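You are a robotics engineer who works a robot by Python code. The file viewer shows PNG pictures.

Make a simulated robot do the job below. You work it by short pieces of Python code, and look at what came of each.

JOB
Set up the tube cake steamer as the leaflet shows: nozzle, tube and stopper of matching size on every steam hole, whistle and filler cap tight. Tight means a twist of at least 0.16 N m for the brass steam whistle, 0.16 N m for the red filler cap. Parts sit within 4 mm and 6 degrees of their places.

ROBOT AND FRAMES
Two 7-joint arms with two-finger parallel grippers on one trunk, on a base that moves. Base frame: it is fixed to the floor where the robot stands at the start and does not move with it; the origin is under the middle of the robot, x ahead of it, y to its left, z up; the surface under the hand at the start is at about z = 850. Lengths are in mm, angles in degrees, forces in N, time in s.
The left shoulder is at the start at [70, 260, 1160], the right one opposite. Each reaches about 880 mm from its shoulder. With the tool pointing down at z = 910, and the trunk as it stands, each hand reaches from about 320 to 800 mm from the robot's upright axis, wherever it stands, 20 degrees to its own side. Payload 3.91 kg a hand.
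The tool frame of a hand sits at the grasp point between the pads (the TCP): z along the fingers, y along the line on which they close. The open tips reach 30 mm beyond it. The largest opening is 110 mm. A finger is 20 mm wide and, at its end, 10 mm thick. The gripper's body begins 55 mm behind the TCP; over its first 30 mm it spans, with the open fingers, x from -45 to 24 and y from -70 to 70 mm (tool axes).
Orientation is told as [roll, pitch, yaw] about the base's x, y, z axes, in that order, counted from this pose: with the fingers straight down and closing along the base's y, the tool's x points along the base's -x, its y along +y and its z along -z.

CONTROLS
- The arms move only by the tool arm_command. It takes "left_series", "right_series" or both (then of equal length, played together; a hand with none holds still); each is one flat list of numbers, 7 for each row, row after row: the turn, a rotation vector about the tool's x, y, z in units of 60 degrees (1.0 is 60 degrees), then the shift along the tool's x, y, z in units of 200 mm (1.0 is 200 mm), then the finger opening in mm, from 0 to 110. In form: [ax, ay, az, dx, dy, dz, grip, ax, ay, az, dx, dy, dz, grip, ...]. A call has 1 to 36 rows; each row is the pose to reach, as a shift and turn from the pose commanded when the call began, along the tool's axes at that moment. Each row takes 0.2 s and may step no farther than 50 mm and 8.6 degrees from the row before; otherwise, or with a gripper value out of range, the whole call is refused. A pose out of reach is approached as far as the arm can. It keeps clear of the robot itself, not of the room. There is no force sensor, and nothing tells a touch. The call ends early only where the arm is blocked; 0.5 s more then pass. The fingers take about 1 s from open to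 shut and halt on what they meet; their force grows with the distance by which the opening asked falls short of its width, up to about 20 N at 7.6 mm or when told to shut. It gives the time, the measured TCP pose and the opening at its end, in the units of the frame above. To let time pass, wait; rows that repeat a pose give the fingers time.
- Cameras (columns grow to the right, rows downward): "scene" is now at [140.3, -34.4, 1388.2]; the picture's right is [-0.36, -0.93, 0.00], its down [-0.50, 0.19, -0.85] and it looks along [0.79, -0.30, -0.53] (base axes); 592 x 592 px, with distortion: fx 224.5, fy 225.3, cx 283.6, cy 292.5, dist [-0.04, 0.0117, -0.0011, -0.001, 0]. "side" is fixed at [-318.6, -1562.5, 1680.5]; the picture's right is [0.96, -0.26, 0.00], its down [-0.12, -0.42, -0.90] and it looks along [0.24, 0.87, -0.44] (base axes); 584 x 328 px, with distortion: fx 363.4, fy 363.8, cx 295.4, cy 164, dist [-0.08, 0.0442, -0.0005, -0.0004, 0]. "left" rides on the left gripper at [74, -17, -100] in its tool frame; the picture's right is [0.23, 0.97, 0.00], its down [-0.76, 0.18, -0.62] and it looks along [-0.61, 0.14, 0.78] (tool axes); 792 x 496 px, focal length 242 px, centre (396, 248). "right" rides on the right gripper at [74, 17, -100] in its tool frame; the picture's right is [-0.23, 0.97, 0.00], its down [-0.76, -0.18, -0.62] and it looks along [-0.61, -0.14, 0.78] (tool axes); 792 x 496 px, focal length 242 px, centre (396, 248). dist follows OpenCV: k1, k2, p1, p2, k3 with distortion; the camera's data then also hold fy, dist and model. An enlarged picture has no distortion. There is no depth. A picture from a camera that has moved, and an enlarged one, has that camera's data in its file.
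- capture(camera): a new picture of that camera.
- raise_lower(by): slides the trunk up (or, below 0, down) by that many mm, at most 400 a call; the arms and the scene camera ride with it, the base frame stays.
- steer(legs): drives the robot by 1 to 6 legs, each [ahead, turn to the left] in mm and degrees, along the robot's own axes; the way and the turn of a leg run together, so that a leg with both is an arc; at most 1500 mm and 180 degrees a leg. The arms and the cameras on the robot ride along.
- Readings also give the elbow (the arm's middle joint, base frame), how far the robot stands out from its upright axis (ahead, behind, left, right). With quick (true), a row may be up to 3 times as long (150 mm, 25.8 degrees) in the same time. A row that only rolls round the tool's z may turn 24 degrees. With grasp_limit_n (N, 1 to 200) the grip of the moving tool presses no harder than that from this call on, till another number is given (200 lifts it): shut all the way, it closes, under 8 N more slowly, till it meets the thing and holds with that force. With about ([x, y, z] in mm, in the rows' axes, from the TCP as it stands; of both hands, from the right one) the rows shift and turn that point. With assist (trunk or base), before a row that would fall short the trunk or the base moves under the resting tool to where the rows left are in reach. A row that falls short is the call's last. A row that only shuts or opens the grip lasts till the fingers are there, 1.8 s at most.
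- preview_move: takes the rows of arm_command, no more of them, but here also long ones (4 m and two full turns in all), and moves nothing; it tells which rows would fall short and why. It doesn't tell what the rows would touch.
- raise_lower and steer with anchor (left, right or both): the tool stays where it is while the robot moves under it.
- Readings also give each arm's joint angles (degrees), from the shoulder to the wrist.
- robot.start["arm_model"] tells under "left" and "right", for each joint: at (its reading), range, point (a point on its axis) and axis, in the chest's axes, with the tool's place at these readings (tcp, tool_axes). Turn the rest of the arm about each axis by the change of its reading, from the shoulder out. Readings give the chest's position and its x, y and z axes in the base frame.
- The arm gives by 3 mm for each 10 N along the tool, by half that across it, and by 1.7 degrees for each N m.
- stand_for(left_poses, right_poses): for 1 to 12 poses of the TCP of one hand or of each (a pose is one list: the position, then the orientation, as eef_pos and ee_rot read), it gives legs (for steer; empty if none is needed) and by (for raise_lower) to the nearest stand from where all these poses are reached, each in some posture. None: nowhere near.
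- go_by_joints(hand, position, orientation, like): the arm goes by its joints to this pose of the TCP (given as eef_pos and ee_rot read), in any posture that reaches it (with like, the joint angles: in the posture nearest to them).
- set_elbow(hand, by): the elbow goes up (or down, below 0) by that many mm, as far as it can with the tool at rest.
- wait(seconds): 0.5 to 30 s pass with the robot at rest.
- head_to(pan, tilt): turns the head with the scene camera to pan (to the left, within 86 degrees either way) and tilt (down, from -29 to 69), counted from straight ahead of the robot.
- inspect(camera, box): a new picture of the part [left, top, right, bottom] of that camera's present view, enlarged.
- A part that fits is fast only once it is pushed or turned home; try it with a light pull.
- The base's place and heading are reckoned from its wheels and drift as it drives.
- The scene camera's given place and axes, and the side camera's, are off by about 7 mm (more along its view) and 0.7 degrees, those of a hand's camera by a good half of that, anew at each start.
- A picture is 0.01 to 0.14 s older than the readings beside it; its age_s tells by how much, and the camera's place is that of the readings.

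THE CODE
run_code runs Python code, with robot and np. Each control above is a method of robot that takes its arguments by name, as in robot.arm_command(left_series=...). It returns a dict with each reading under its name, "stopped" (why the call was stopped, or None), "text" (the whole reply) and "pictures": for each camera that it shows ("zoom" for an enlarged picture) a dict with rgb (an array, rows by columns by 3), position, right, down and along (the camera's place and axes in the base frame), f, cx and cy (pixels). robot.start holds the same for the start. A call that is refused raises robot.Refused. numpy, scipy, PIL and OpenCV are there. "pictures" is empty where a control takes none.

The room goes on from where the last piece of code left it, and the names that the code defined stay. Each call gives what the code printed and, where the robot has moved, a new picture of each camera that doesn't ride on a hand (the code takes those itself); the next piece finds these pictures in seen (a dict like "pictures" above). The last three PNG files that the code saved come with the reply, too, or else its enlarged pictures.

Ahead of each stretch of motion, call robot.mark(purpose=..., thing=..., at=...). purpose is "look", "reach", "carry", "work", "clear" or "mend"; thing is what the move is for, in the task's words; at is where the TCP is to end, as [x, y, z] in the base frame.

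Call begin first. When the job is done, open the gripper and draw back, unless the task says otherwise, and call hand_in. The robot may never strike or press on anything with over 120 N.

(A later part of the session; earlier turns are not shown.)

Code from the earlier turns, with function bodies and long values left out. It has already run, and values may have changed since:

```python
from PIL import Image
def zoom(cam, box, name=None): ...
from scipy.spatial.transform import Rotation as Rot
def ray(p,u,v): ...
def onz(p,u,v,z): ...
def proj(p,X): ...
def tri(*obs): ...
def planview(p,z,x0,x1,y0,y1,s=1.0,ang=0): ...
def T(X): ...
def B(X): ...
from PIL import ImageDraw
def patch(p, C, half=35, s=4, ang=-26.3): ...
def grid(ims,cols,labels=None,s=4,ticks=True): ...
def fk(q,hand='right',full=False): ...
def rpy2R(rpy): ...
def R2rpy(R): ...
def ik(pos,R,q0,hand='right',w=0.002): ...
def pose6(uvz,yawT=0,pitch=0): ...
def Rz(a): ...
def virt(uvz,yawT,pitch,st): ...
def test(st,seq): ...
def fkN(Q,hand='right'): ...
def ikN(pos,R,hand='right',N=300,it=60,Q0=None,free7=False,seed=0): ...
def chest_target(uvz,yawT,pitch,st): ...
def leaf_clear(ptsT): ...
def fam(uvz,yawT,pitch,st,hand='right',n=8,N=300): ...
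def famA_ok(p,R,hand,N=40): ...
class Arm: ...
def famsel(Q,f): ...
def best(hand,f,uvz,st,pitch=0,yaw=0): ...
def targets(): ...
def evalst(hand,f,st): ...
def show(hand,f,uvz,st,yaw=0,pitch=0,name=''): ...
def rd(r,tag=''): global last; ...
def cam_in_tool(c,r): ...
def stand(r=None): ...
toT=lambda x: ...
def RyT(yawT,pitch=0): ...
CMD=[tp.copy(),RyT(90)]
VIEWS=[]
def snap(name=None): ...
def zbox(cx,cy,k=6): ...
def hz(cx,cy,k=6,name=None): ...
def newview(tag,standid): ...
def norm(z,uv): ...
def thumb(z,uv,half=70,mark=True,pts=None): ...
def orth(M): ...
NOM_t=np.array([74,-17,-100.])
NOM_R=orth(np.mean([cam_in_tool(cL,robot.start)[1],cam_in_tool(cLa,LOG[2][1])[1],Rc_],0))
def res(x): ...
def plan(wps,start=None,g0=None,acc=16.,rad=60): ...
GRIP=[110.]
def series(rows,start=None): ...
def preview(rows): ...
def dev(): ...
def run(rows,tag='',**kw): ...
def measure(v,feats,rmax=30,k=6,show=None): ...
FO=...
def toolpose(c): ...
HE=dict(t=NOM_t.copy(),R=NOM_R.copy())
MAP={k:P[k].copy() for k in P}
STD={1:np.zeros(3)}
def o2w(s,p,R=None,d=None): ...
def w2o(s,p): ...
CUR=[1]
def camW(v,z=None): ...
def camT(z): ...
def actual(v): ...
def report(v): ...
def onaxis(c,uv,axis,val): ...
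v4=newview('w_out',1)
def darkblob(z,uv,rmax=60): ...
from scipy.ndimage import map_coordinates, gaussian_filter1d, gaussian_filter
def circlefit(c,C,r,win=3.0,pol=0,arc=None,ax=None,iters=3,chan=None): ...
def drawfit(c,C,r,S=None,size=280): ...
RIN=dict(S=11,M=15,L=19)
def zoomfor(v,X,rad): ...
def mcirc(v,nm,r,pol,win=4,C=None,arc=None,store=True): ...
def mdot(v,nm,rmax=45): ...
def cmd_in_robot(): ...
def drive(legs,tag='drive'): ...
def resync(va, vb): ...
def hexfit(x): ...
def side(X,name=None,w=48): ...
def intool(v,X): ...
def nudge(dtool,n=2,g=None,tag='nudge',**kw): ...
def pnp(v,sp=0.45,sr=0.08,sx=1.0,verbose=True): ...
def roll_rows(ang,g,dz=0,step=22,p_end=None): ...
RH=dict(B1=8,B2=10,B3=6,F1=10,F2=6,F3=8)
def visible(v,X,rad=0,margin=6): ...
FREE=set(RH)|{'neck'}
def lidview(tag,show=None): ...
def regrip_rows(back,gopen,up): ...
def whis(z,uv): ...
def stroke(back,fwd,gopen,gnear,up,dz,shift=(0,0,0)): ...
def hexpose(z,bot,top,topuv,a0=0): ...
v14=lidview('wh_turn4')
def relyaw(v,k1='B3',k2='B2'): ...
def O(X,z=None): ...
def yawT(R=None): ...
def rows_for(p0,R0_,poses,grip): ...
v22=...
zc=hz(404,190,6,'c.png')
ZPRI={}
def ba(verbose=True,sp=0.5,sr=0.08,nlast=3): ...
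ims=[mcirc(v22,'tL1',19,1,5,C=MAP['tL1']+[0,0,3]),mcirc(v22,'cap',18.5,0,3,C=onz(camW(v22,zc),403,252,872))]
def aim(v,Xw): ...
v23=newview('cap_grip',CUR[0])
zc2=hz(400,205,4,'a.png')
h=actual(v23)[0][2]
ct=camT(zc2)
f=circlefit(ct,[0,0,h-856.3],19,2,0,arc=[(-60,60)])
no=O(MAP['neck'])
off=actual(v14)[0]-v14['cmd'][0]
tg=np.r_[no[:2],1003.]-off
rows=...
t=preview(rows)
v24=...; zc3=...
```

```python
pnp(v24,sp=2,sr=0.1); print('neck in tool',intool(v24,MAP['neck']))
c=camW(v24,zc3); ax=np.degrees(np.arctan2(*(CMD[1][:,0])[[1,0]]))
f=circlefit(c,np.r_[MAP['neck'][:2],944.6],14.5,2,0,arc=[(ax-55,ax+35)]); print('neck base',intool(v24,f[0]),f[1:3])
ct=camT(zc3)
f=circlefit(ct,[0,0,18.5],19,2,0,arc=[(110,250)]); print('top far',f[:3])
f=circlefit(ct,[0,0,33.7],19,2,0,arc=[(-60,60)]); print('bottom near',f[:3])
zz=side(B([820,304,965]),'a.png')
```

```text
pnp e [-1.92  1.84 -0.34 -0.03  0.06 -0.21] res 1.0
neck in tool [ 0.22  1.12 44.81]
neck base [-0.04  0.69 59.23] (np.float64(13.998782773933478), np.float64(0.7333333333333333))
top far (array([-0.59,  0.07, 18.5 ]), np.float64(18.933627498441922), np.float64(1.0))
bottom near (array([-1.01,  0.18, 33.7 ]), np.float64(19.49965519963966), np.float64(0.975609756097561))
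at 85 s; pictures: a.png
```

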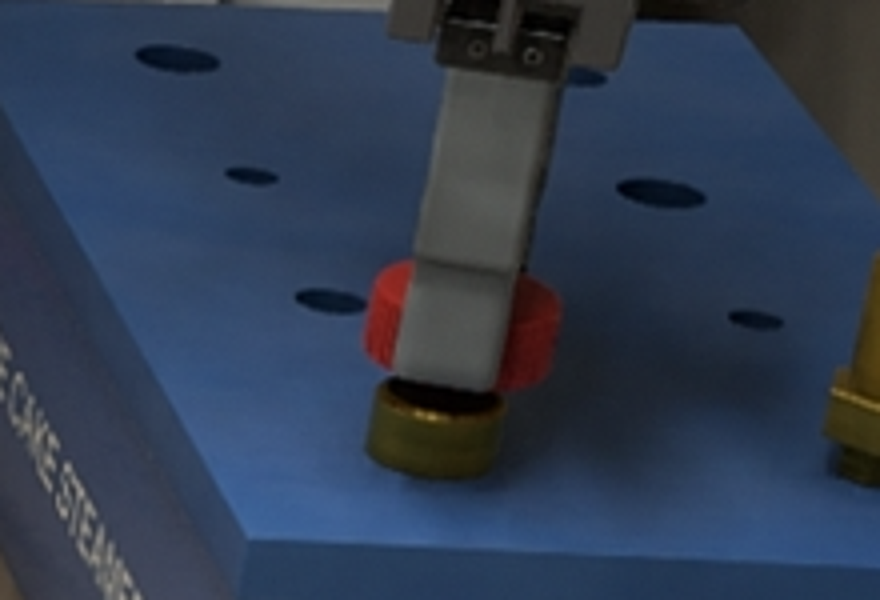

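```python
robot.mark(purpose='work',thing='red filler cap',at=[float(x) for x in CMD[0]-[0,0,22]])
p=CMD[0]+CMD[1]@[0.8,0.8,0]
run([(p-[0,0,d],CMD[1],0.) for d in (4,9,14,18.5)],'cap on')
def lidview(tag,show=None,sp=1.5,quiet=True):
    v=newview(tag,CUR[0]); ims=[]
    import io,contextlib
    with contextlib.redirect_stdout(io.StringIO()):
        for k in sorted(FREE):
            r=RH.get(k,11.7)
            if visible(v,MAP[k],r*0.5): ims.append(mcirc(v,k,r,1,3.2))
    print('   sees',list(v['obs']))
    if v['obs']: pnp(v,sp=sp,sr=0.1)
    report(v); print('   tcp world T',T(o2w(v['stand'],actual(v)[0])))
    if show and ims: grid(ims,len(ims),ticks=False).save(show)
    return v
v25=lidview('cap_on'); print('neck in tool',intool(v25,MAP['neck'])); zc4=hz(400,205,4,'b.png'); zz=side(B([820,304,965]),'a.png')
```

```text
cap on t 86.5 stopped None | tcpT [811.13 292.13 988.  ] rot [0.0, 0.0, -41.1] w 37.1
   q [53.3, 135.6, -88.8, 100.3, -59.8, 20.5, 136.1] elbowT [ 632.13  421.62 1347.3 ] base [202.3, 226.8, -116.3] chest [203.5, 228.0, 1198.7]
    left joints allow a turn about the tool's z of [330.0, -40.0]
   rows 4 dev [ 2.05 -1.88  4.5 ] [0.  0.  0.2]
   sees ['B1', 'B2', 'B3', 'F2', 'F3']
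   pnp e [-0.33  1.59  1.08 -0.02  0.02 -0.14] res 0.8
cap_on cam-derived - cmd [ 0.32 -1.26  4.93] [-0.03  0.05  0.17] | meas - cmd [ 2.05 -1.88  4.5 ]
   tcp world T [810.52 300.98 988.43]
neck in tool [-1.16  0.64 29.4 ]
at 86 s; pictures: scene, side, b.png, a.png
```

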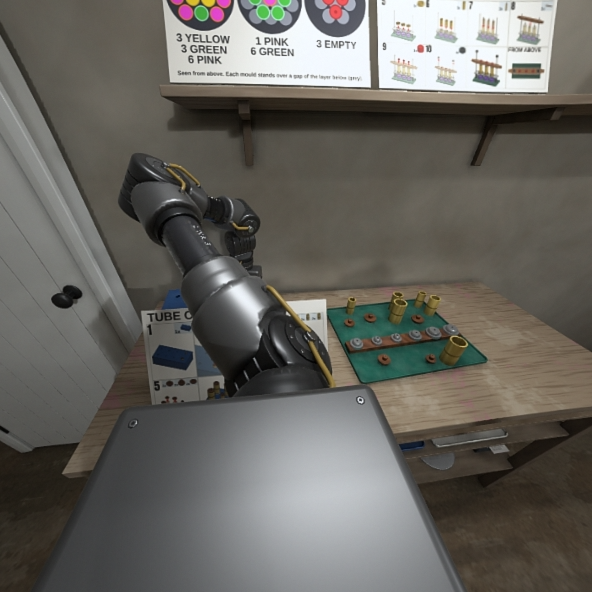

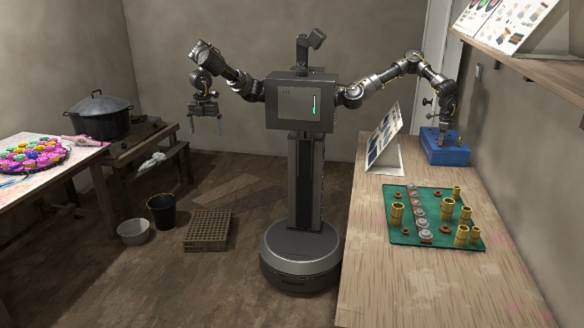

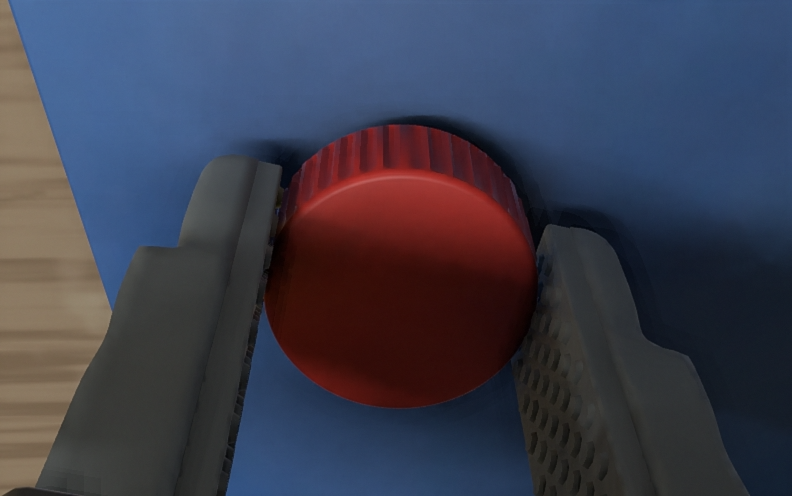

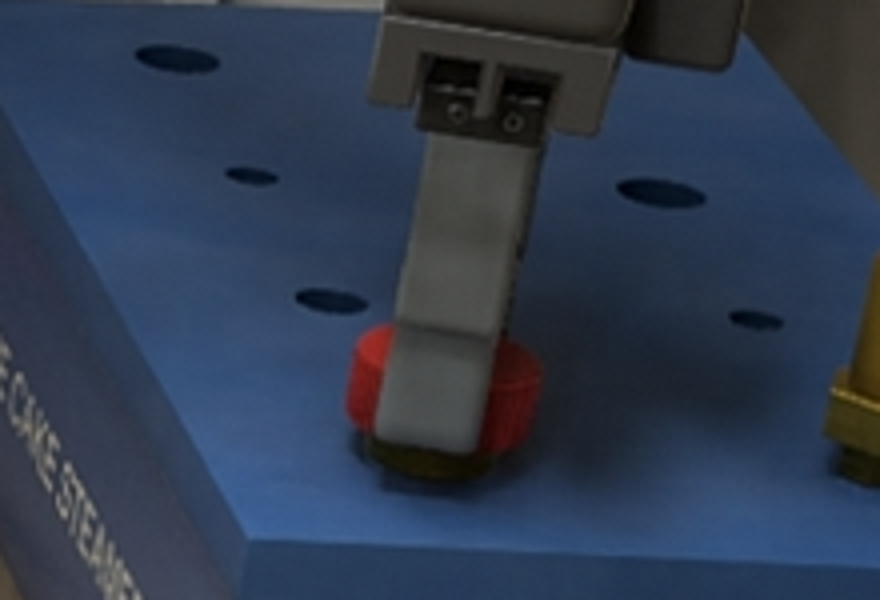

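```python
def spin(p0,R0_,ang,axis_t,g,dz=0,dxy=(0,0,0),step=22):
    n=int(np.ceil(abs(ang)/step))+1; w=np.ones(n); w[0]=w[-1]=0.5; s=np.cumsum(w)/w.sum(); a=np.array([*axis_t,0.]); c=p0+R0_@a
    return [(c-(R0_@Rz(ang*x))@a+x*(np.array(dxy,float)-[0,0,dz]),R0_@Rz(ang*x),g) for x in s]
rows=spin(CMD[0],CMD[1],320,(-0.7,0.1),0.,dz=0.5); t=preview(rows); print(len(rows),t)
if t.startswith('every'):
    run(rows,'cap turn1')
    v26=lidview('cap_turn1'); print('neck in tool',intool(v26,MAP['neck'])); zc5=hz(400,205,4,'b.png'); zz=side(B([820,304,965]),'a.png')
```

```text
16 every row is in reach
cap turn1 t 90.1 stopped None | tcpT [811.85 292.93 984.7 ] rot [-0.1, -0.1, -1.1] w 37.1
   q [5.8, 132.9, -103.6, 104.4, 4.8, 28.2, -161.7] elbowT [ 641.01  254.01 1431.  ] base [202.3, 226.8, -116.3] chest [205.0, 227.0, 1198.0]
    left joints allow a turn about the tool's z of [10.0, -360.0]
   rows 16 dev [ 2.66 -0.6   1.7 ] [-0.05 -0.13  0.2 ]
   sees ['F2', 'F3']
   pnp e [-1.6   0.71  0.32  0.01  0.    0.04] res 0.2
cap_turn1 cam-derived - cmd [ 0.62 -1.12  1.99] [-0.   -0.17  0.01] | meas - cmd [ 2.66 -0.6   1.7 ]
   tcp world T [810.93 300.65 984.99]
neck in tool [-0.97  0.25 25.97]
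at 90 s; pictures: scene, side, b.png, a.png
```

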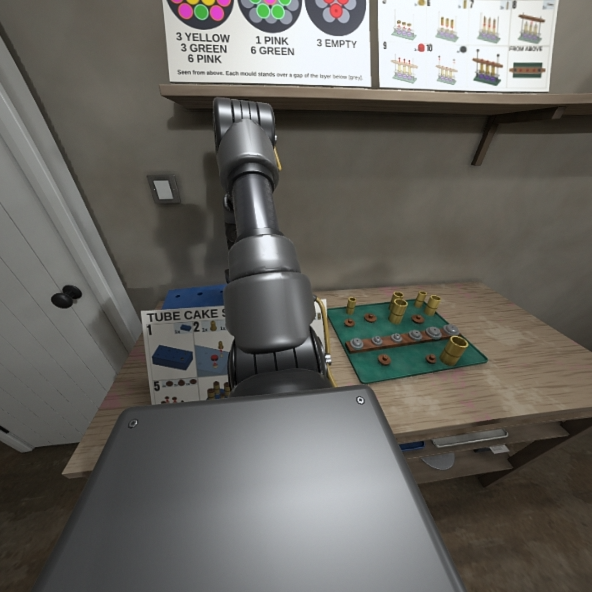

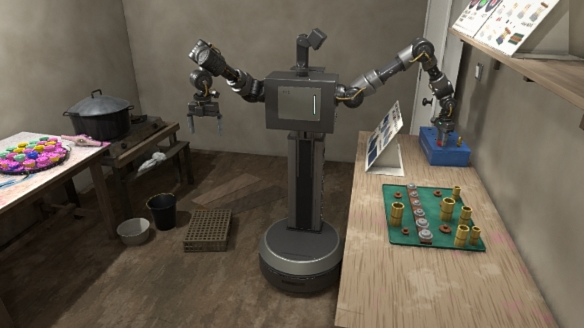

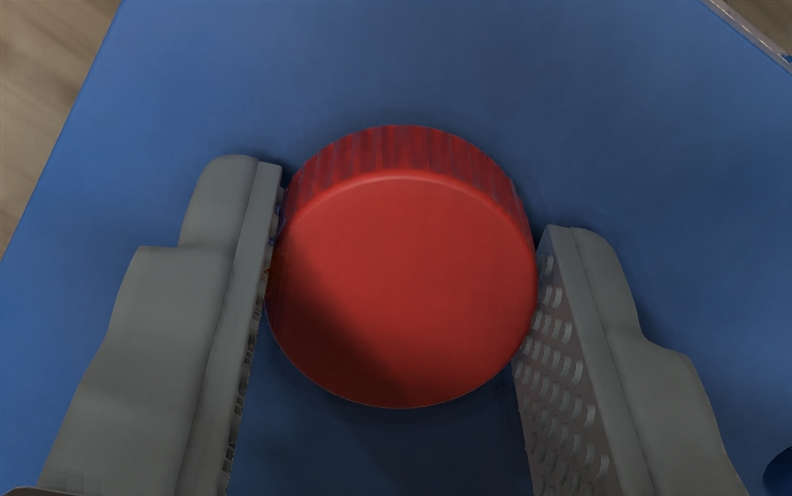

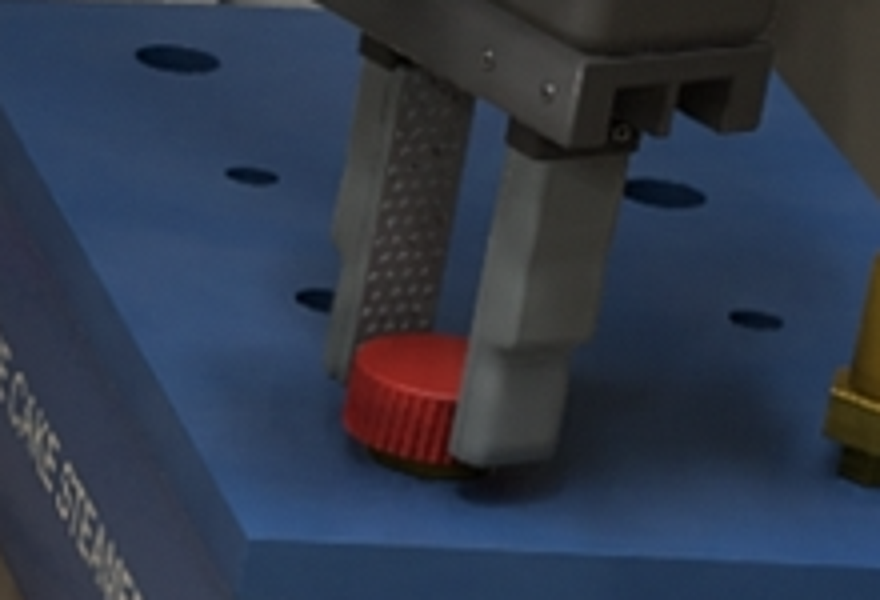

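```python
def cap_stroke(back,fwd,dz,axis_t=(0,0),up=0.5):
    p0,R0_=CMD[0].copy(),CMD[1].copy(); c=p0+R0_@[*axis_t,0]+[0,0,up]
    rows=[(p0+[0,0,up],R0_,48.)]+spin(p0+[0,0,up],R0_,-back,(0,0),46.,dxy=R0_@[*axis_t,0])
    pb,Rb,_=rows[-1]; rows.append((pb,Rb,0.))
    return rows+spin(pb,Rb,fwd,(0,0),0.,dz=dz)
rows=cap_stroke(320,320,4.0,(-0.7,0.1)); t=preview(rows); print(len(rows),t)
if t.startswith('every'):
    run(rows,'cap turn2')
    v27=lidview('cap_turn2'); print('neck in tool',intool(v27,MAP['neck'])); zc6=hz(400,205,4,'b.png'); zz=side(B([820,304,965]),'a.png')
    print(relyaw(v26,'F3','F2'),relyaw(v27,'F3','F2'))
```

```text
34 every row is in reach
cap turn2 t 98.2 stopped None | tcpT [811.4  292.26 981.  ] rot [-0.1, 0.1, -1.6] w 37.0
   q [5.6, 132.3, -103.8, 104.1, 5.2, 28.0, -161.9] elbowT [ 644.05  253.95 1428.9 ] base [202.3, 226.8, -116.3] chest [205.5, 226.2, 1197.4]
    left joints allow a turn about the tool's z of [10.0, -360.0]
   rows 34 dev [ 1.62 -1.66  1.5 ] [-0.13  0.05 -0.3 ]
   sees ['F2', 'F3']
   pnp e [-1.31  0.35 -0.47  0.    0.    0.  ] res 0.1
cap_turn2 cam-derived - cmd [ 0.37 -1.55  2.28] [-0.01 -0.05 -0.35] | meas - cmd [ 1.62 -1.66  1.5 ]
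   tcp world T [811.28 300.61 981.78]
neck in tool [-0.72  0.42 22.75]
(np.float64(110.34516658146305), np.float64(80.97551475154317)) (np.float64(109.94221348635773), np.float64(80.97471241764318))
at 98 s; pictures: scene, side, b.png, a.png
```

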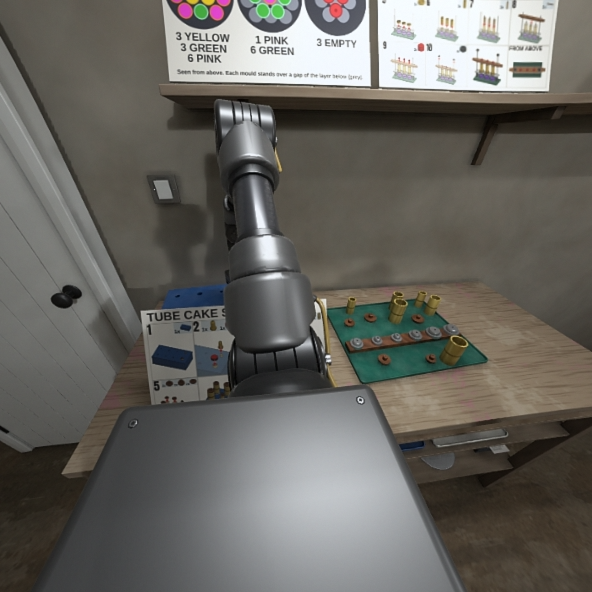

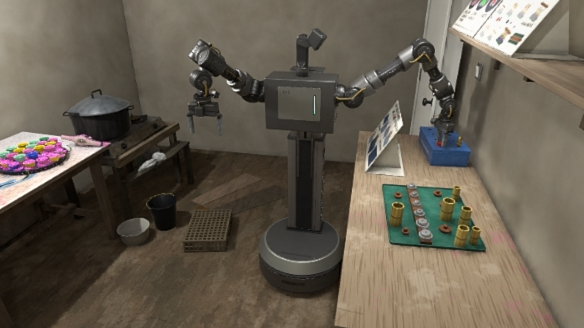

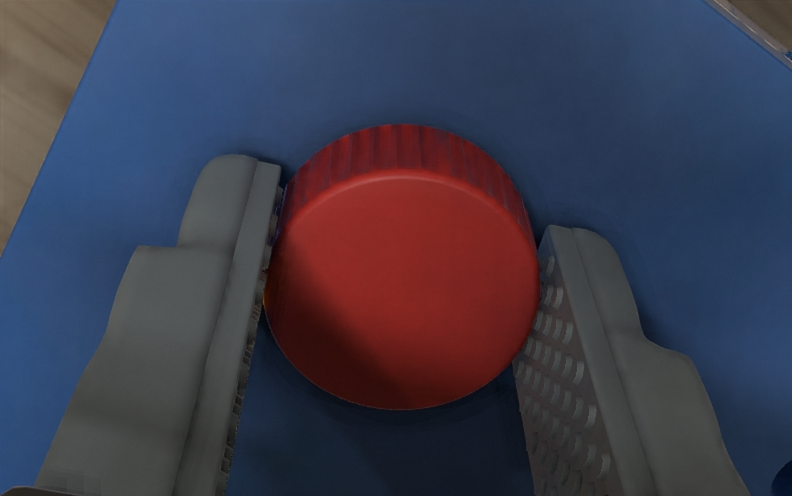

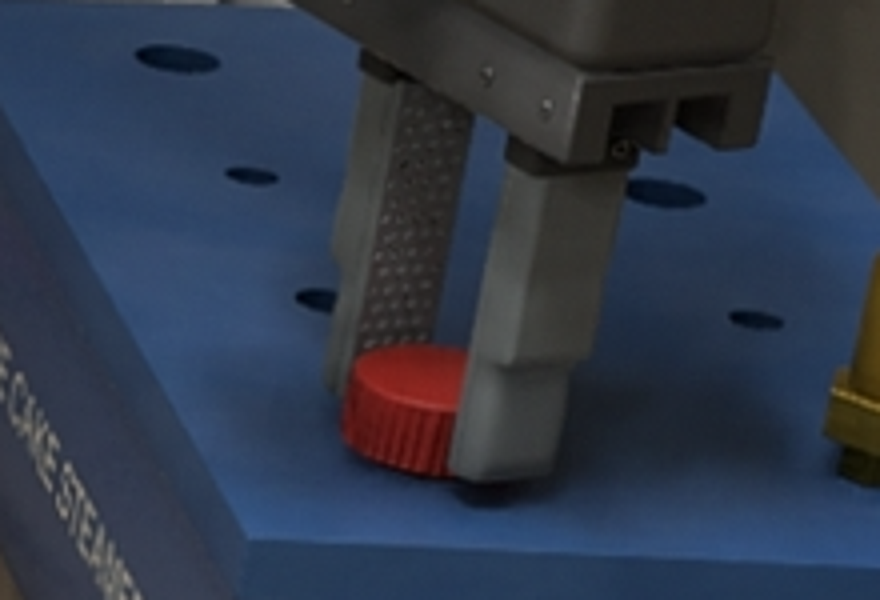

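```python
rows=cap_stroke(260,140,1.8,(-0.3,0.2),up=0.3); t=preview(rows); print(len(rows),t)
if t.startswith('every'):
    run(rows,'cap turn3')
    v28=lidview('cap_turn3'); print('neck in tool',intool(v28,MAP['neck'])); zc7=hz(400,205,4,'b.png'); zz=side(B([820,304,965]),'a.png')
    Image.fromarray(v28['rgb']).save('c.png')
```

```text
23 every row is in reach
cap turn3 t 104.4 stopped None | tcpT [811.63 292.93 978.7 ] rot [0.1, -0.2, 119.6] w 37.1
   q [24.9, 134.3, -98.6, 103.6, -21.0, 26.9, -50.2] elbowT [ 635.19  328.99 1416.8 ] base [202.3, 226.8, -116.3] chest [204.0, 227.1, 1199.3]
    left joints allow a turn about the tool's z of [130.0, -240.0]
   rows 23 dev [ 1.65 -1.3   0.7 ] [0.03 0.22 0.9 ]
   sees ['B2', 'B3', 'F3']
   pnp e [-0.3  -0.16  0.97  0.01  0.    0.06] res 0.3
cap_turn3 cam-derived - cmd [ 0.66 -0.89  0.73] [0.07 0.03 0.85] | meas - cmd [ 1.65 -1.3   0.7 ]
   tcp world T [811.75 301.58 978.73]
neck in tool [ 0.21  0.24 19.7 ]
at 104 s; pictures: scene, side, b.png, a.png, c.png
```

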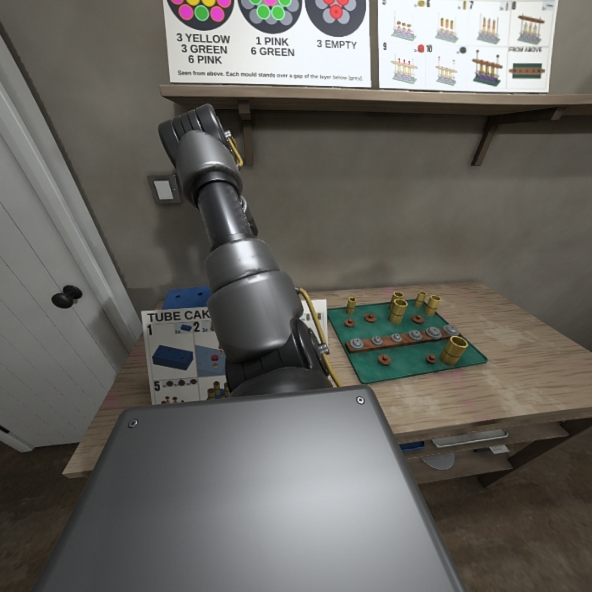

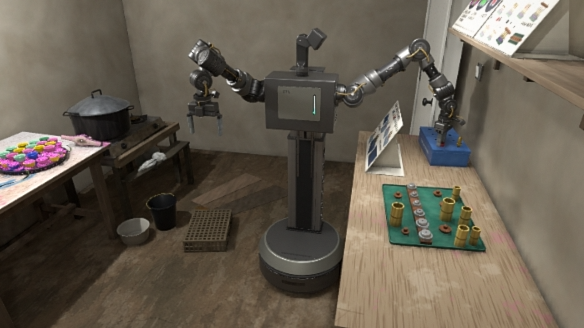

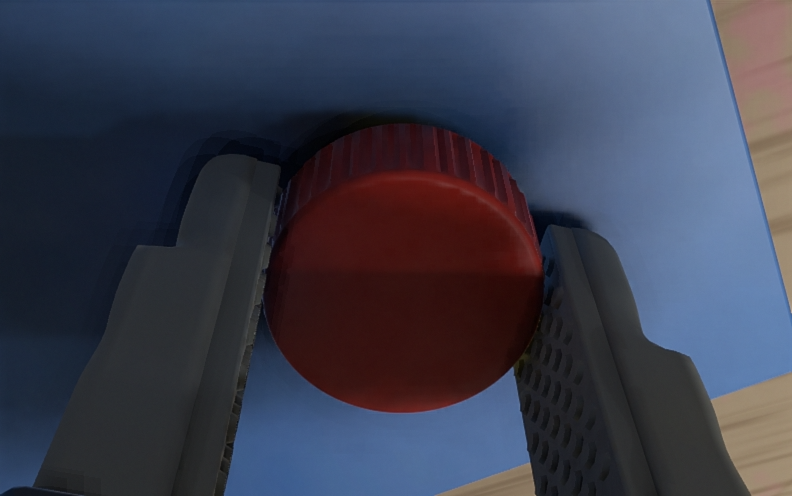

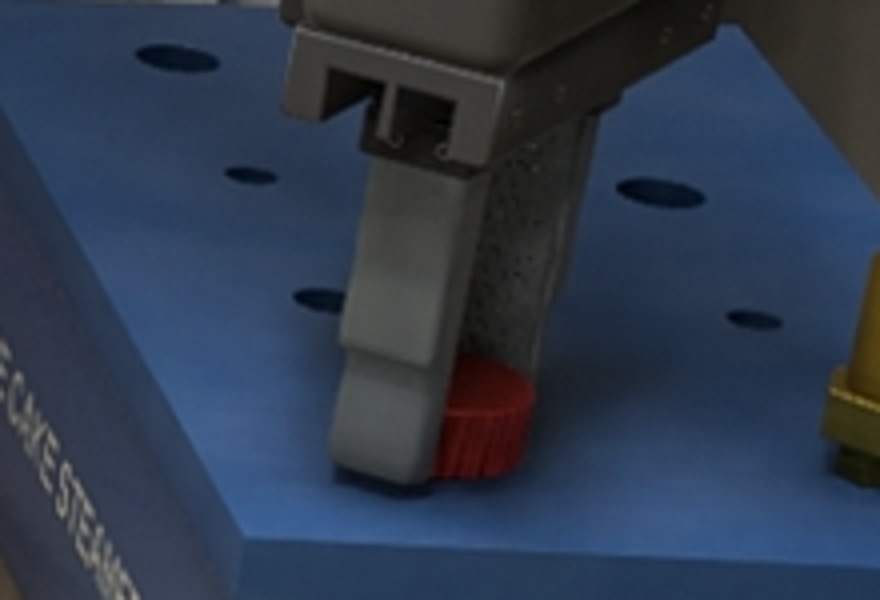

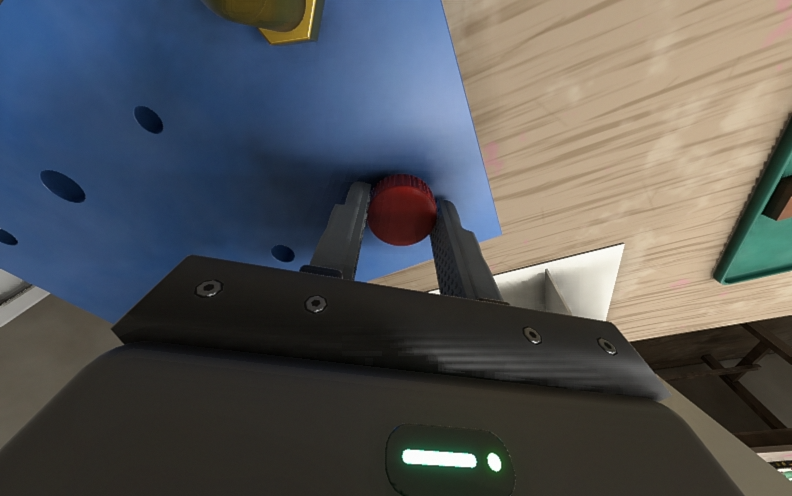

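```python
def knurl(z):
    ct=camT(z); f=circlefit(ct,[0,0,17],19,2,0,arc=[(110,250)]); C=f[0]
    an=np.radians(np.arange(-70,50,0.2)); zs__=np.arange(21,30,0.5)
    X=np.stack([C[0]+19.2*np.cos(an)[None]+0*zs__[:,None],C[1]+19.2*np.sin(an)[None]+0*zs__[:,None],zs__[:,None]+0*an[None]],-1)
    uv=proj(ct,X.reshape(-1,3))-0.5; g=map_coordinates(z['rgb'].astype(float).sum(2),[uv[:,1],uv[:,0]],order=1).reshape(len(zs__),-1).mean(0)
    return g-gaussian_filter1d(g,30)
run([(CMD[0],CMD[1]@Rz(a),0.) for a in (3,6)],'cap test')
v29=lidview('cap_test'); zc8=hz(400,205,4)
k1,k2=knurl(zc7),knurl(zc8)
cc=[(np.corrcoef(k1[60:-60],np.roll(k2,-s)[60:-60])[0,1].round(2),s*0.2) for s in range(-45,46)]
print(sorted(cc)[::-1][:6]); print(relyaw(v28),relyaw(v29))
Image.fromarray(np.vstack([zc7['rgb'][100:260,230:580],zc8['rgb'][100:260,230:580]])).point(lambda x:min(255,x*2)).resize((1050,960),Image.BICUBIC).save('a.png')
```

```text
cap test t 105.2 stopped None | tcpT [812.79 292.84 979.  ] rot [0.1, -0.2, 113.7] w 37.0
   q [24.0, 134.2, -98.9, 103.5, -19.8, 27.2, -55.6] elbowT [ 633.86  322.64 1416.4 ] base [202.3, 226.8, -116.3] chest [203.7, 226.0, 1200.0]
    left joints allow a turn about the tool's z of [130.0, -240.0]
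   rows 2 dev [ 2.82 -1.39  1.  ] [0.05 0.22 1.  ]
   sees ['B1', 'B2', 'B3']
   pnp e [ 0.2  -0.39  0.14 -0.02  0.01  0.14] res 0.4
cap_test cam-derived - cmd [ 2.15 -1.71  0.52] [0.07 0.19 1.15] | meas - cmd [ 2.82 -1.39  1.  ]
   tcp world T [813.24 300.77 978.52]
[(np.float64(0.94), -6.0), (np.float64(0.93), -5.800000000000001), (np.float64(0.9), -6.2), (np.float64(0.89), -5.6000000000000005), (np.float64(0.83), -6.4), (np.float64(0.8), -5.4)]
(np.float64(-128.83096778265158), np.float64(80.66892582039786)) (np.float64(-134.5554417543524), np.float64(80.8308740063155))
at 105 s; pictures: scene, side, a.png
```

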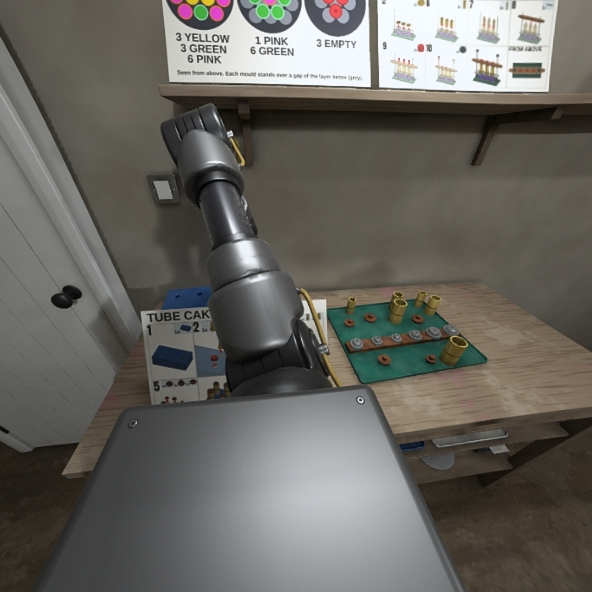

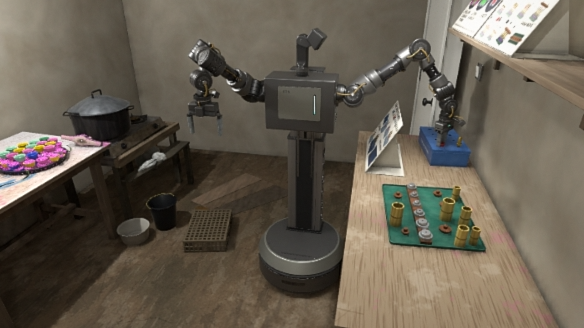

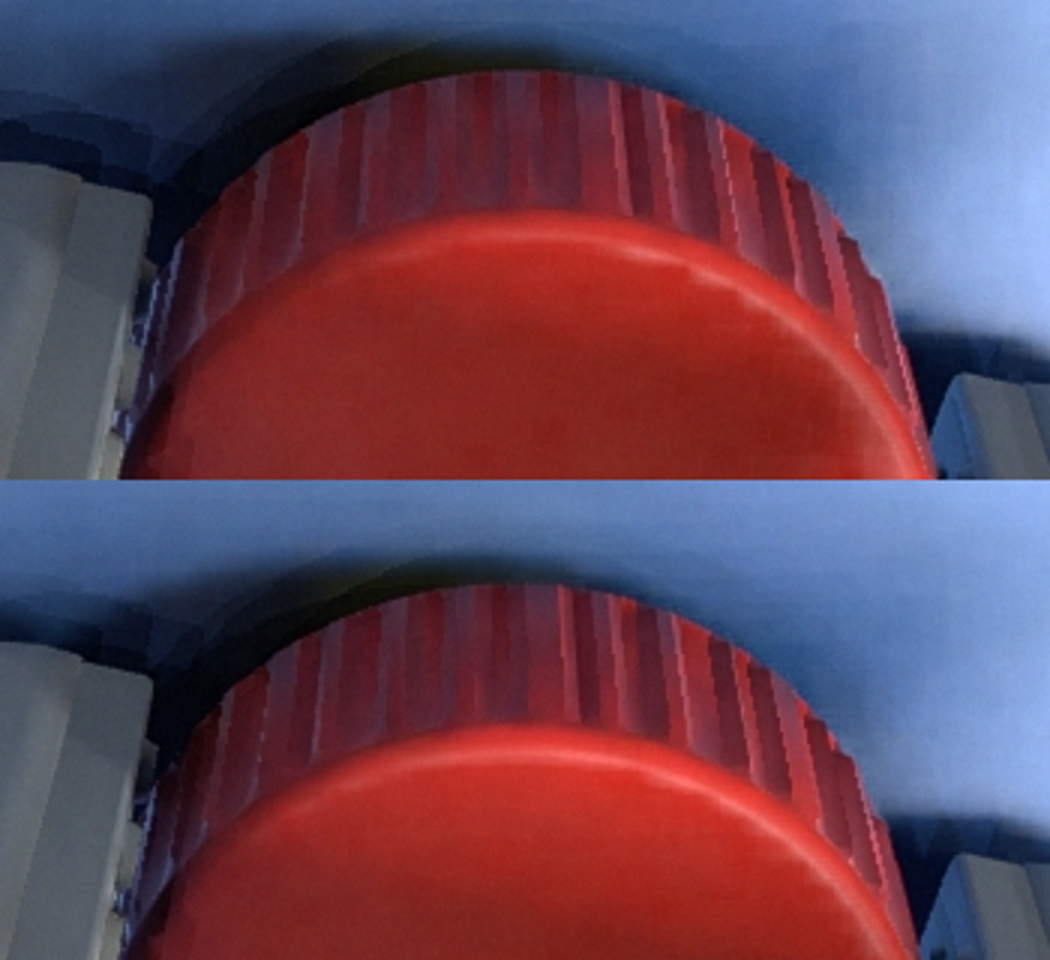

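```python
def overlay(c,axisXY,circles,size=700,half=None):
    an=np.radians(np.arange(0,360,6.)); pts=[proj(c,np.c_[axisXY[0]+r*np.cos(an),axisXY[1]+r*np.sin(an),np.full(len(an),z)]) for r,z in circles]
    A=np.vstack(pts); m=(A.min(0)+A.max(0))/2; h=half or np.abs(A-m).max()*1.15
    I=Image.fromarray(c['rgb']).transform((size,size),Image.EXTENT,(m[0]-h,m[1]-h,m[0]+h,m[1]+h),Image.BICUBIC); d=ImageDraw.Draw(I)
    for uv,col in zip(pts,[(255,0,0),(0,255,0),(0,128,255),(255,255,0),(255,0,255),(0,255,255)]):
        for q in (uv-m+h)*size/(2*h): d.ellipse([q[0]-1,q[1]-1,q[0]+1,q[1]+1],fill=col)
    return np.array(I)
a=overlay(camW(v22,v22['zooms']['nM1']),MAP['nM1'],[(12,893.5),(14.5,890.5),(14.5,881.5),(21,881.5),(21,873.5)])
b_=overlay(camW(v22,v22['zooms']['nS2']),MAP['nS2'],[(8,893.5),(10.5,890.5),(10.5,881.5),(17,881.5),(17,873.5)])
Image.fromarray(np.hstack([a,b_])).save('a.png')
a=overlay(camW(v22,v22['zooms']['nL1']),MAP['nL1'],[(16,893.5),(18.5,890.5),(18.5,881.5),(25,881.5),(25,873.5)])
b_=overlay(camW(v4,v4['zooms']['sS1']),MAP['sS1']*[1,1,0]+0,[(6,881.45),(8,879),(7,868),(15,868)])
Image.fromarray(np.hstack([a,b_])).save('b.png')
```

```text
at 105 s; pictures: a.png, b.png
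```

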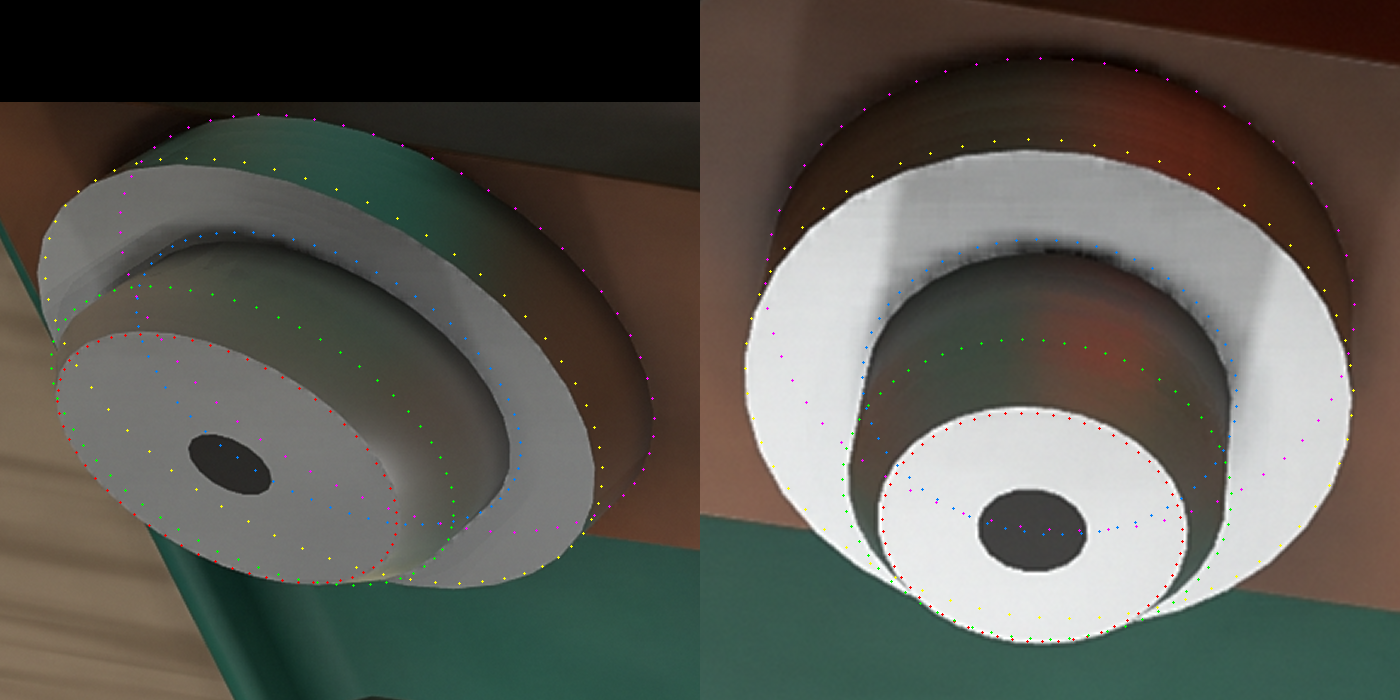

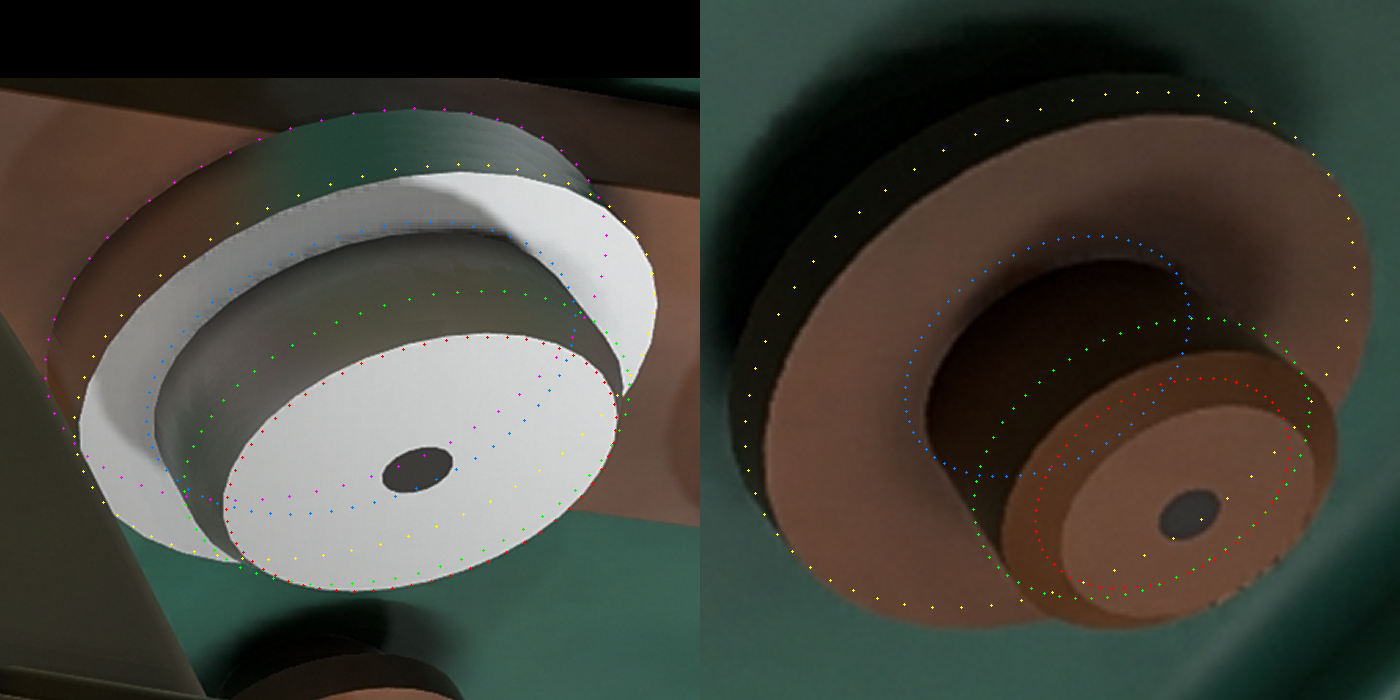

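```python
import io,contextlib
TRAY=set(k for k in MAP if k[0] in 'nst' and k[1] in 'SML')
PLACED={}   # feature name -> kind, on the steamer
def quiet(fn,*a,**k):
    with contextlib.redirect_stdout(io.StringIO()): return fn(*a,**k)
def occluded(v,X,skip):
    o=camW(v)['position']
    for k in list(TRAY)+list(PLACED):
        if k[0]=='t' and k!=skip:
            C=MAP[k]; r=RIN[k[1]]+4+5
            if X[2]<C[2]:
                s=np.linspace(0,(C[2]-X[2])/(o[2]-X[2]),20)[:,None]
                if np.linalg.norm((X+(o-X)*s)[:,:2]-C[:2],axis=1).min()<r: return True
    return False
def look(tag,pool,show=None,sp=1.5,maxn=7,must=None,held=0):
    v=newview(tag,CUR[0]); ims=[]; lab=[]; o=camW(v)['position']; ct=camT(v['cam']); n=0
    for k in sorted(pool,key=lambda k:-1 if k==must else np.linalg.norm(MAP[k]-o)):
        X=MAP[k]; r=RH[k] if k in RH else (RIN[k[1]] if k[0]=='t' else 2)
        if n>=maxn or np.linalg.norm((X-o)[:2])>2.1*(o[2]-X[2]): continue
        if k!=must and (not visible(v,X,r*0.5) or occluded(v,X,k)): continue
        if held and np.linalg.norm(intool(v,X)[:2]-[-15,0])<held+25: continue
        im=quiet(mcirc,v,k,r,1,3.5) if (k in RH or k[0]=='t') else quiet(mdot,v,k,45)
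        ims.append(im); lab.append(k); n+=k in v['obs']
    if v['obs']:
        for it in range(3):
            quiet(pnp,v,sp=sp,sr=0.1); c=camW(v); c.update(f=1449,cx=0,cy=0)
            rs={k:float(np.linalg.norm(proj(c,MAP[k])-1449*v['obs'][k]).round(1)) for k in v['obs']}
            w=max(rs,key=rs.get)
            if rs[w]>7 and w!=must and len(rs)>2: print('   drop',w,rs[w]); del v['obs'][w]
            else: break
        print('   sees',rs,'e',v['e'])
    else: print('   sees nothing')
    p,R=actual(v); print('   track',T(p-v['cmd'][0]),T(np.degrees(Rot.from_matrix(R@v['cmd'][1].T).as_rotvec())),'tcp world T',T(o2w(v['stand'],p)))
    if show and ims: grid(ims,min(7,len(ims)),lab,ticks=False).save(show)
    return v
def go(rows,tag):
    t=preview(rows)
    if not t.startswith('every'): raise RuntimeError(f'{len(rows)} rows: '+t)
    return run(rows,tag)
def Lst(X): return [float(x) for x in X]
def W(u,v,z): return w2o(CUR[0],B([u,v,z]))
YAW=100
for k in TRAY:
    if k[0]=='s' and k in('sS1','sS2'): pass
ba([],nlast=0)
print({k:T(MAP[k]).round(1).tolist() for k in sorted(TRAY)})
robot.mark(purpose='reach',thing='medium nozzle',at=Lst(O(MAP['nM1'],913.5)))
tg=O(MAP['nM1'],933)-B([1.5,-1.5,0])
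rows=[(CMD[0],CMD[1],50.)]+plan([dict(p=CMD[0]+[0,0,45],g=50,v=30,r=20),dict(p=W(740,20,1015),R=RyT(112),g=46),dict(p=tg+[0,0,45],R=RyT(YAW),g=44,r=35),dict(p=tg,g=44,v=25)],g0=50)
go(rows,'nM1 hover')
v=look('nM1_hover',TRAY,'a.png',must='nM1'); print('target in tool',intool(v,MAP['nM1'])); Image.fromarray(v['rgb']).save('b.png')
```

```text
{'nL1': [665.0, -339.1, 893.4], 'nL2': [669.4, -410.3, 893.5], 'nM1': [648.0, -53.2, 893.5], 'nM2': [660.9, -267.7, 893.5], 'nS1': [652.2, -124.7, 893.3], 'nS2': [656.6, -196.2, 893.5], 'sL1': [778.1, -159.7, 884.5], 'sL2': [751.3, -339.1, 884.4], 'sM1': [759.5, -71.2, 884.5], 'sM2': [584.9, -120.9, 884.3], 'sS1': [568.9, -268.1, 884.5], 'sS2': [601.0, -385.6, 884.5], 'tL1': [765.8, -254.0, 942.0], 'tL2': [566.1, -327.6, 941.3], 'tM1': [829.7, -283.1, 929.3], 'tM2': [786.3, -414.8, 926.2], 'tS1': [830.1, -92.8, 917.5], 'tS2': [836.3, -396.9, 916.6]}
nM1 hover t 108.9 stopped None | tcpT [650.38 -60.39 931.8 ] rot [0.2, -0.5, 73.9] w 44.4
   q [-29.7, 130.8, -20.9, 114.5, -26.9, 13.8, -43.4] elbowT [ 636.63   79.84 1392.2 ] base [202.3, 226.8, -116.3] chest [203.6, 226.5, 1200.0]
    left joints allow a turn about the tool's z of [130.0, -220.0]
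   rows 15 dev [ 6.62 -1.03 -1.2 ] [0.46 0.28 0.2 ]
   sees {'nM1': 0.5, 'nS1': 0.2, 'sM1': 0.2, 'sM2': 0.4} e [ 1.08 -0.35  0.06 -0.   -0.06  0.01]
   track [ 5.19 -1.64  0.56] [0.43 0.34 0.15] tcp world T [651.67 -53.27 933.56]
target in tool [-0.45  3.43 40.11]
at 109 s; pictures: scene, side, a.png, b.png
```

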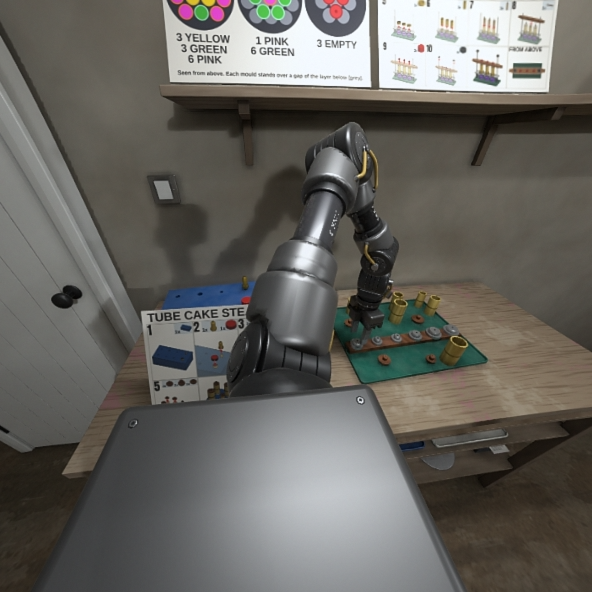

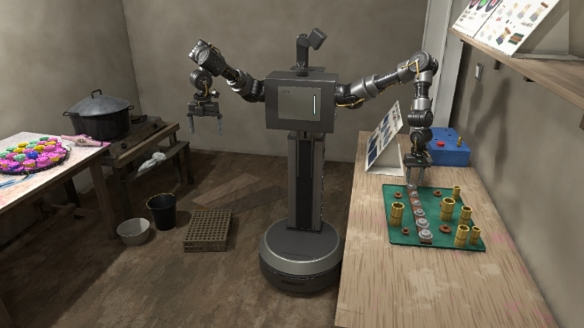

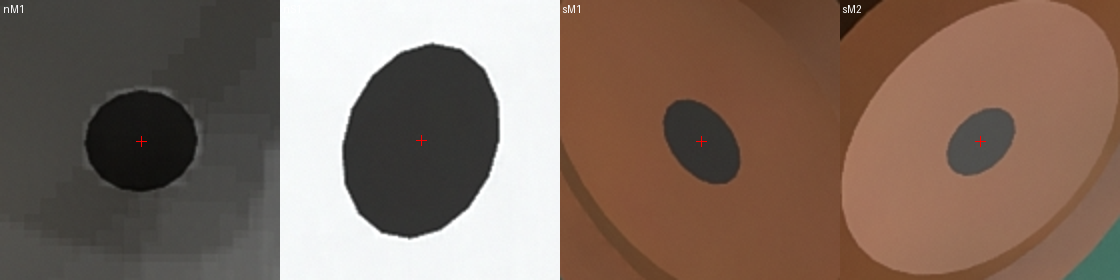

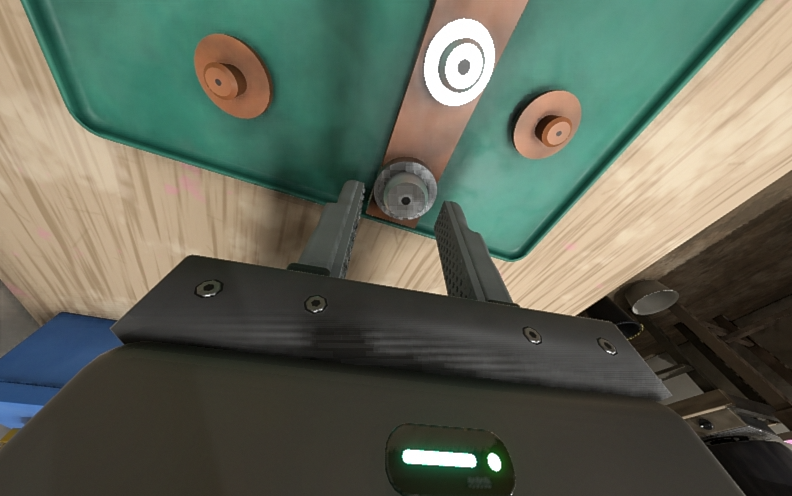

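```python
print(snap()['position']-v['cam']['position'])
def descend_grip(v,nm,z,gopen,tag=None,**kw):
    tg=aim(v,np.r_[MAP[nm][:2],z]); h=CMD[0][2]-tg[2]; n=max(3,int(np.ceil(h/13))+1)
    s=np.linspace(0,1,n+1)[1:]; s=0.5*s+0.5*(1-np.cos(np.pi*s))/2
    rows=[(np.r_[CMD[0][:2]+(tg-CMD[0])[:2]*min(1,2.5*x),CMD[0][2]-h*x],CMD[1],GRIP[0]+(gopen-GRIP[0])*x) for x in s]
    rows.append((tg,CMD[1],0.)); return run(rows,tag or nm+' grip',**kw)
def inhand_dot(v,zt,name=None):
    ct=camT(v['cam']); uv=proj(ct,[0,0,zt]); z=hz(*uv,5); g=norm(v['cam'],uv)*z['f']+[z['cx'],z['cy']]
    b=darkblob(z,g,60); v['hz']=z
    if name: Image.fromarray(z['rgb']).save(name)
    return onaxis(camT(z),b[1],2,zt), b[1]
descend_grip(v,'nM1',913.6,37)
TRAY.discard('nM1')
v=look('nM1_grip',TRAY); zt=actual(v)[0][2]-893.5
HELD,uv0=inhand_dot(v,zt,'a.png'); print('in hand',HELD,uv0)
```

```text
[0. 0. 0.]
nM1 grip t 110.5 stopped None | tcpT [644.16 -60.67 912.6 ] rot [0.2, -0.3, 73.9] w 27.1
   q [-33.1, 129.4, -18.9, 114.4, -26.3, 11.0, -43.0] elbowT [ 642.71   70.91 1380.  ] base [202.3, 226.8, -116.3] chest [203.9, 226.4, 1199.9]
    left joints allow a turn about the tool's z of [130.0, -220.0]
   rows 4 dev [ 4.09 -1.45 -0.44] [0.26 0.25 0.2 ]
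   sees {'nS1': 0.1, 'sM2': 0.1, 'sM1': 0.0} e [-0.68  0.11  0.9   0.    0.02  0.02]
   track [ 4.16 -1.93  0.78] [0.35 0.37 0.14] tcp world T [646.95 -53.45 913.82]
in hand [ 0.21 -0.05 20.32] [396.91 246.05]
at 111 s; pictures: scene, side, a.png
```

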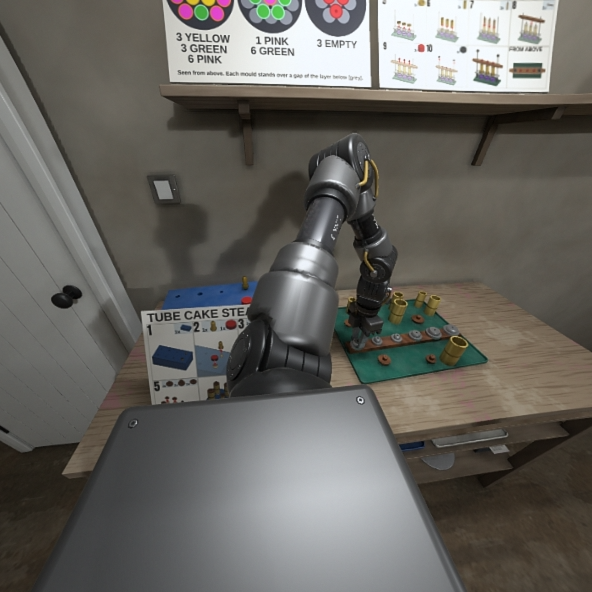

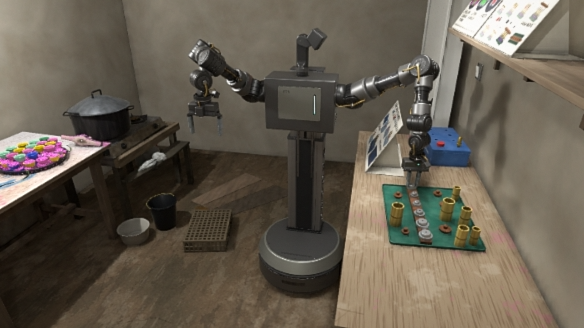

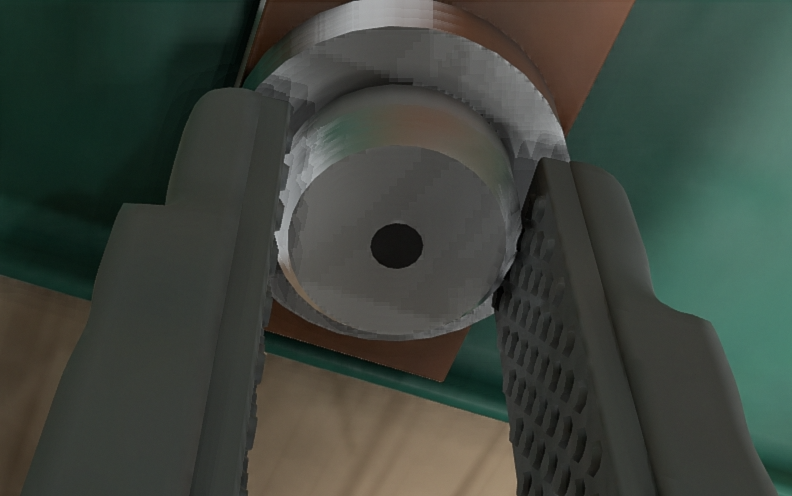

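```python
LID=set(RH)
def carry_rows(hole,zh,off,ztrav=1035,lift=45,yaw=None,via=None):
    tg=O(MAP[hole],zh)-B(off); c=T(o2w(CUR[0],CMD[0])); yaw=YAW if yaw is None else yaw
    wps=[dict(p=CMD[0]+[0,0,lift],g=0,v=22,r=18)]
    if via: wps+=via
    wps+=[dict(p=W(max(725,c[0]),-10,ztrav-8),R=RyT(yaw)),dict(p=W(822,305,ztrav),r=80),dict(p=np.r_[tg[:2],max(ztrav,zh+30)],r=18),dict(p=tg,v=18)]
    return plan(wps,g0=0)
robot.mark(purpose='carry',thing='medium nozzle',at=Lst(O(MAP['B1'],984.5)))
rows=carry_rows('B1',1008,[1.5,0,1.5],ztrav=1038)
go(rows,'B1 hover')
v=look('B1_hover',LID-{'B1'},'b.png'); print('hole in tool',intool(v,MAP['B1'])); Image.fromarray(v['rgb']).save('c.png')
print(inhand_dot(v,zt)); zz=side(B([893,560,965]),'a.png')
```

```text
B1 hover t 115.3 stopped None | tcpT [ 884.6   551.98 1006.6 ] rot [0.2, -0.3, 73.9] w 27.1
   q [48.5, 130.2, -140.7, 57.1, -10.0, 58.1, -118.2] elbowT [ 645.58  410.42 1333.5 ] base [202.3, 226.8, -116.3] chest [203.9, 226.5, 1199.7]
    left joints allow a turn about the tool's z of [60.0, -350.0]
   rows 21 dev [ 1.24 -1.98  0.1 ] [0.26 0.25 0.2 ]
   sees {'B2': 1.8, 'F2': 3.5, 'F1': 5.4} e [ 0.48  0.98 -1.56  0.01  0.03  0.16]
   track [ 1.14 -0.59 -0.26] [0.31 0.45 0.38] tcp world T [ 884.38  562.18 1006.24]
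hole in tool [-0.1  -0.88 61.83]
(array([ 0.22, -0.05, 20.32]), array([396.97, 245.96]))
at 115 s; pictures: scene, side, b.png, c.png, a.png
```

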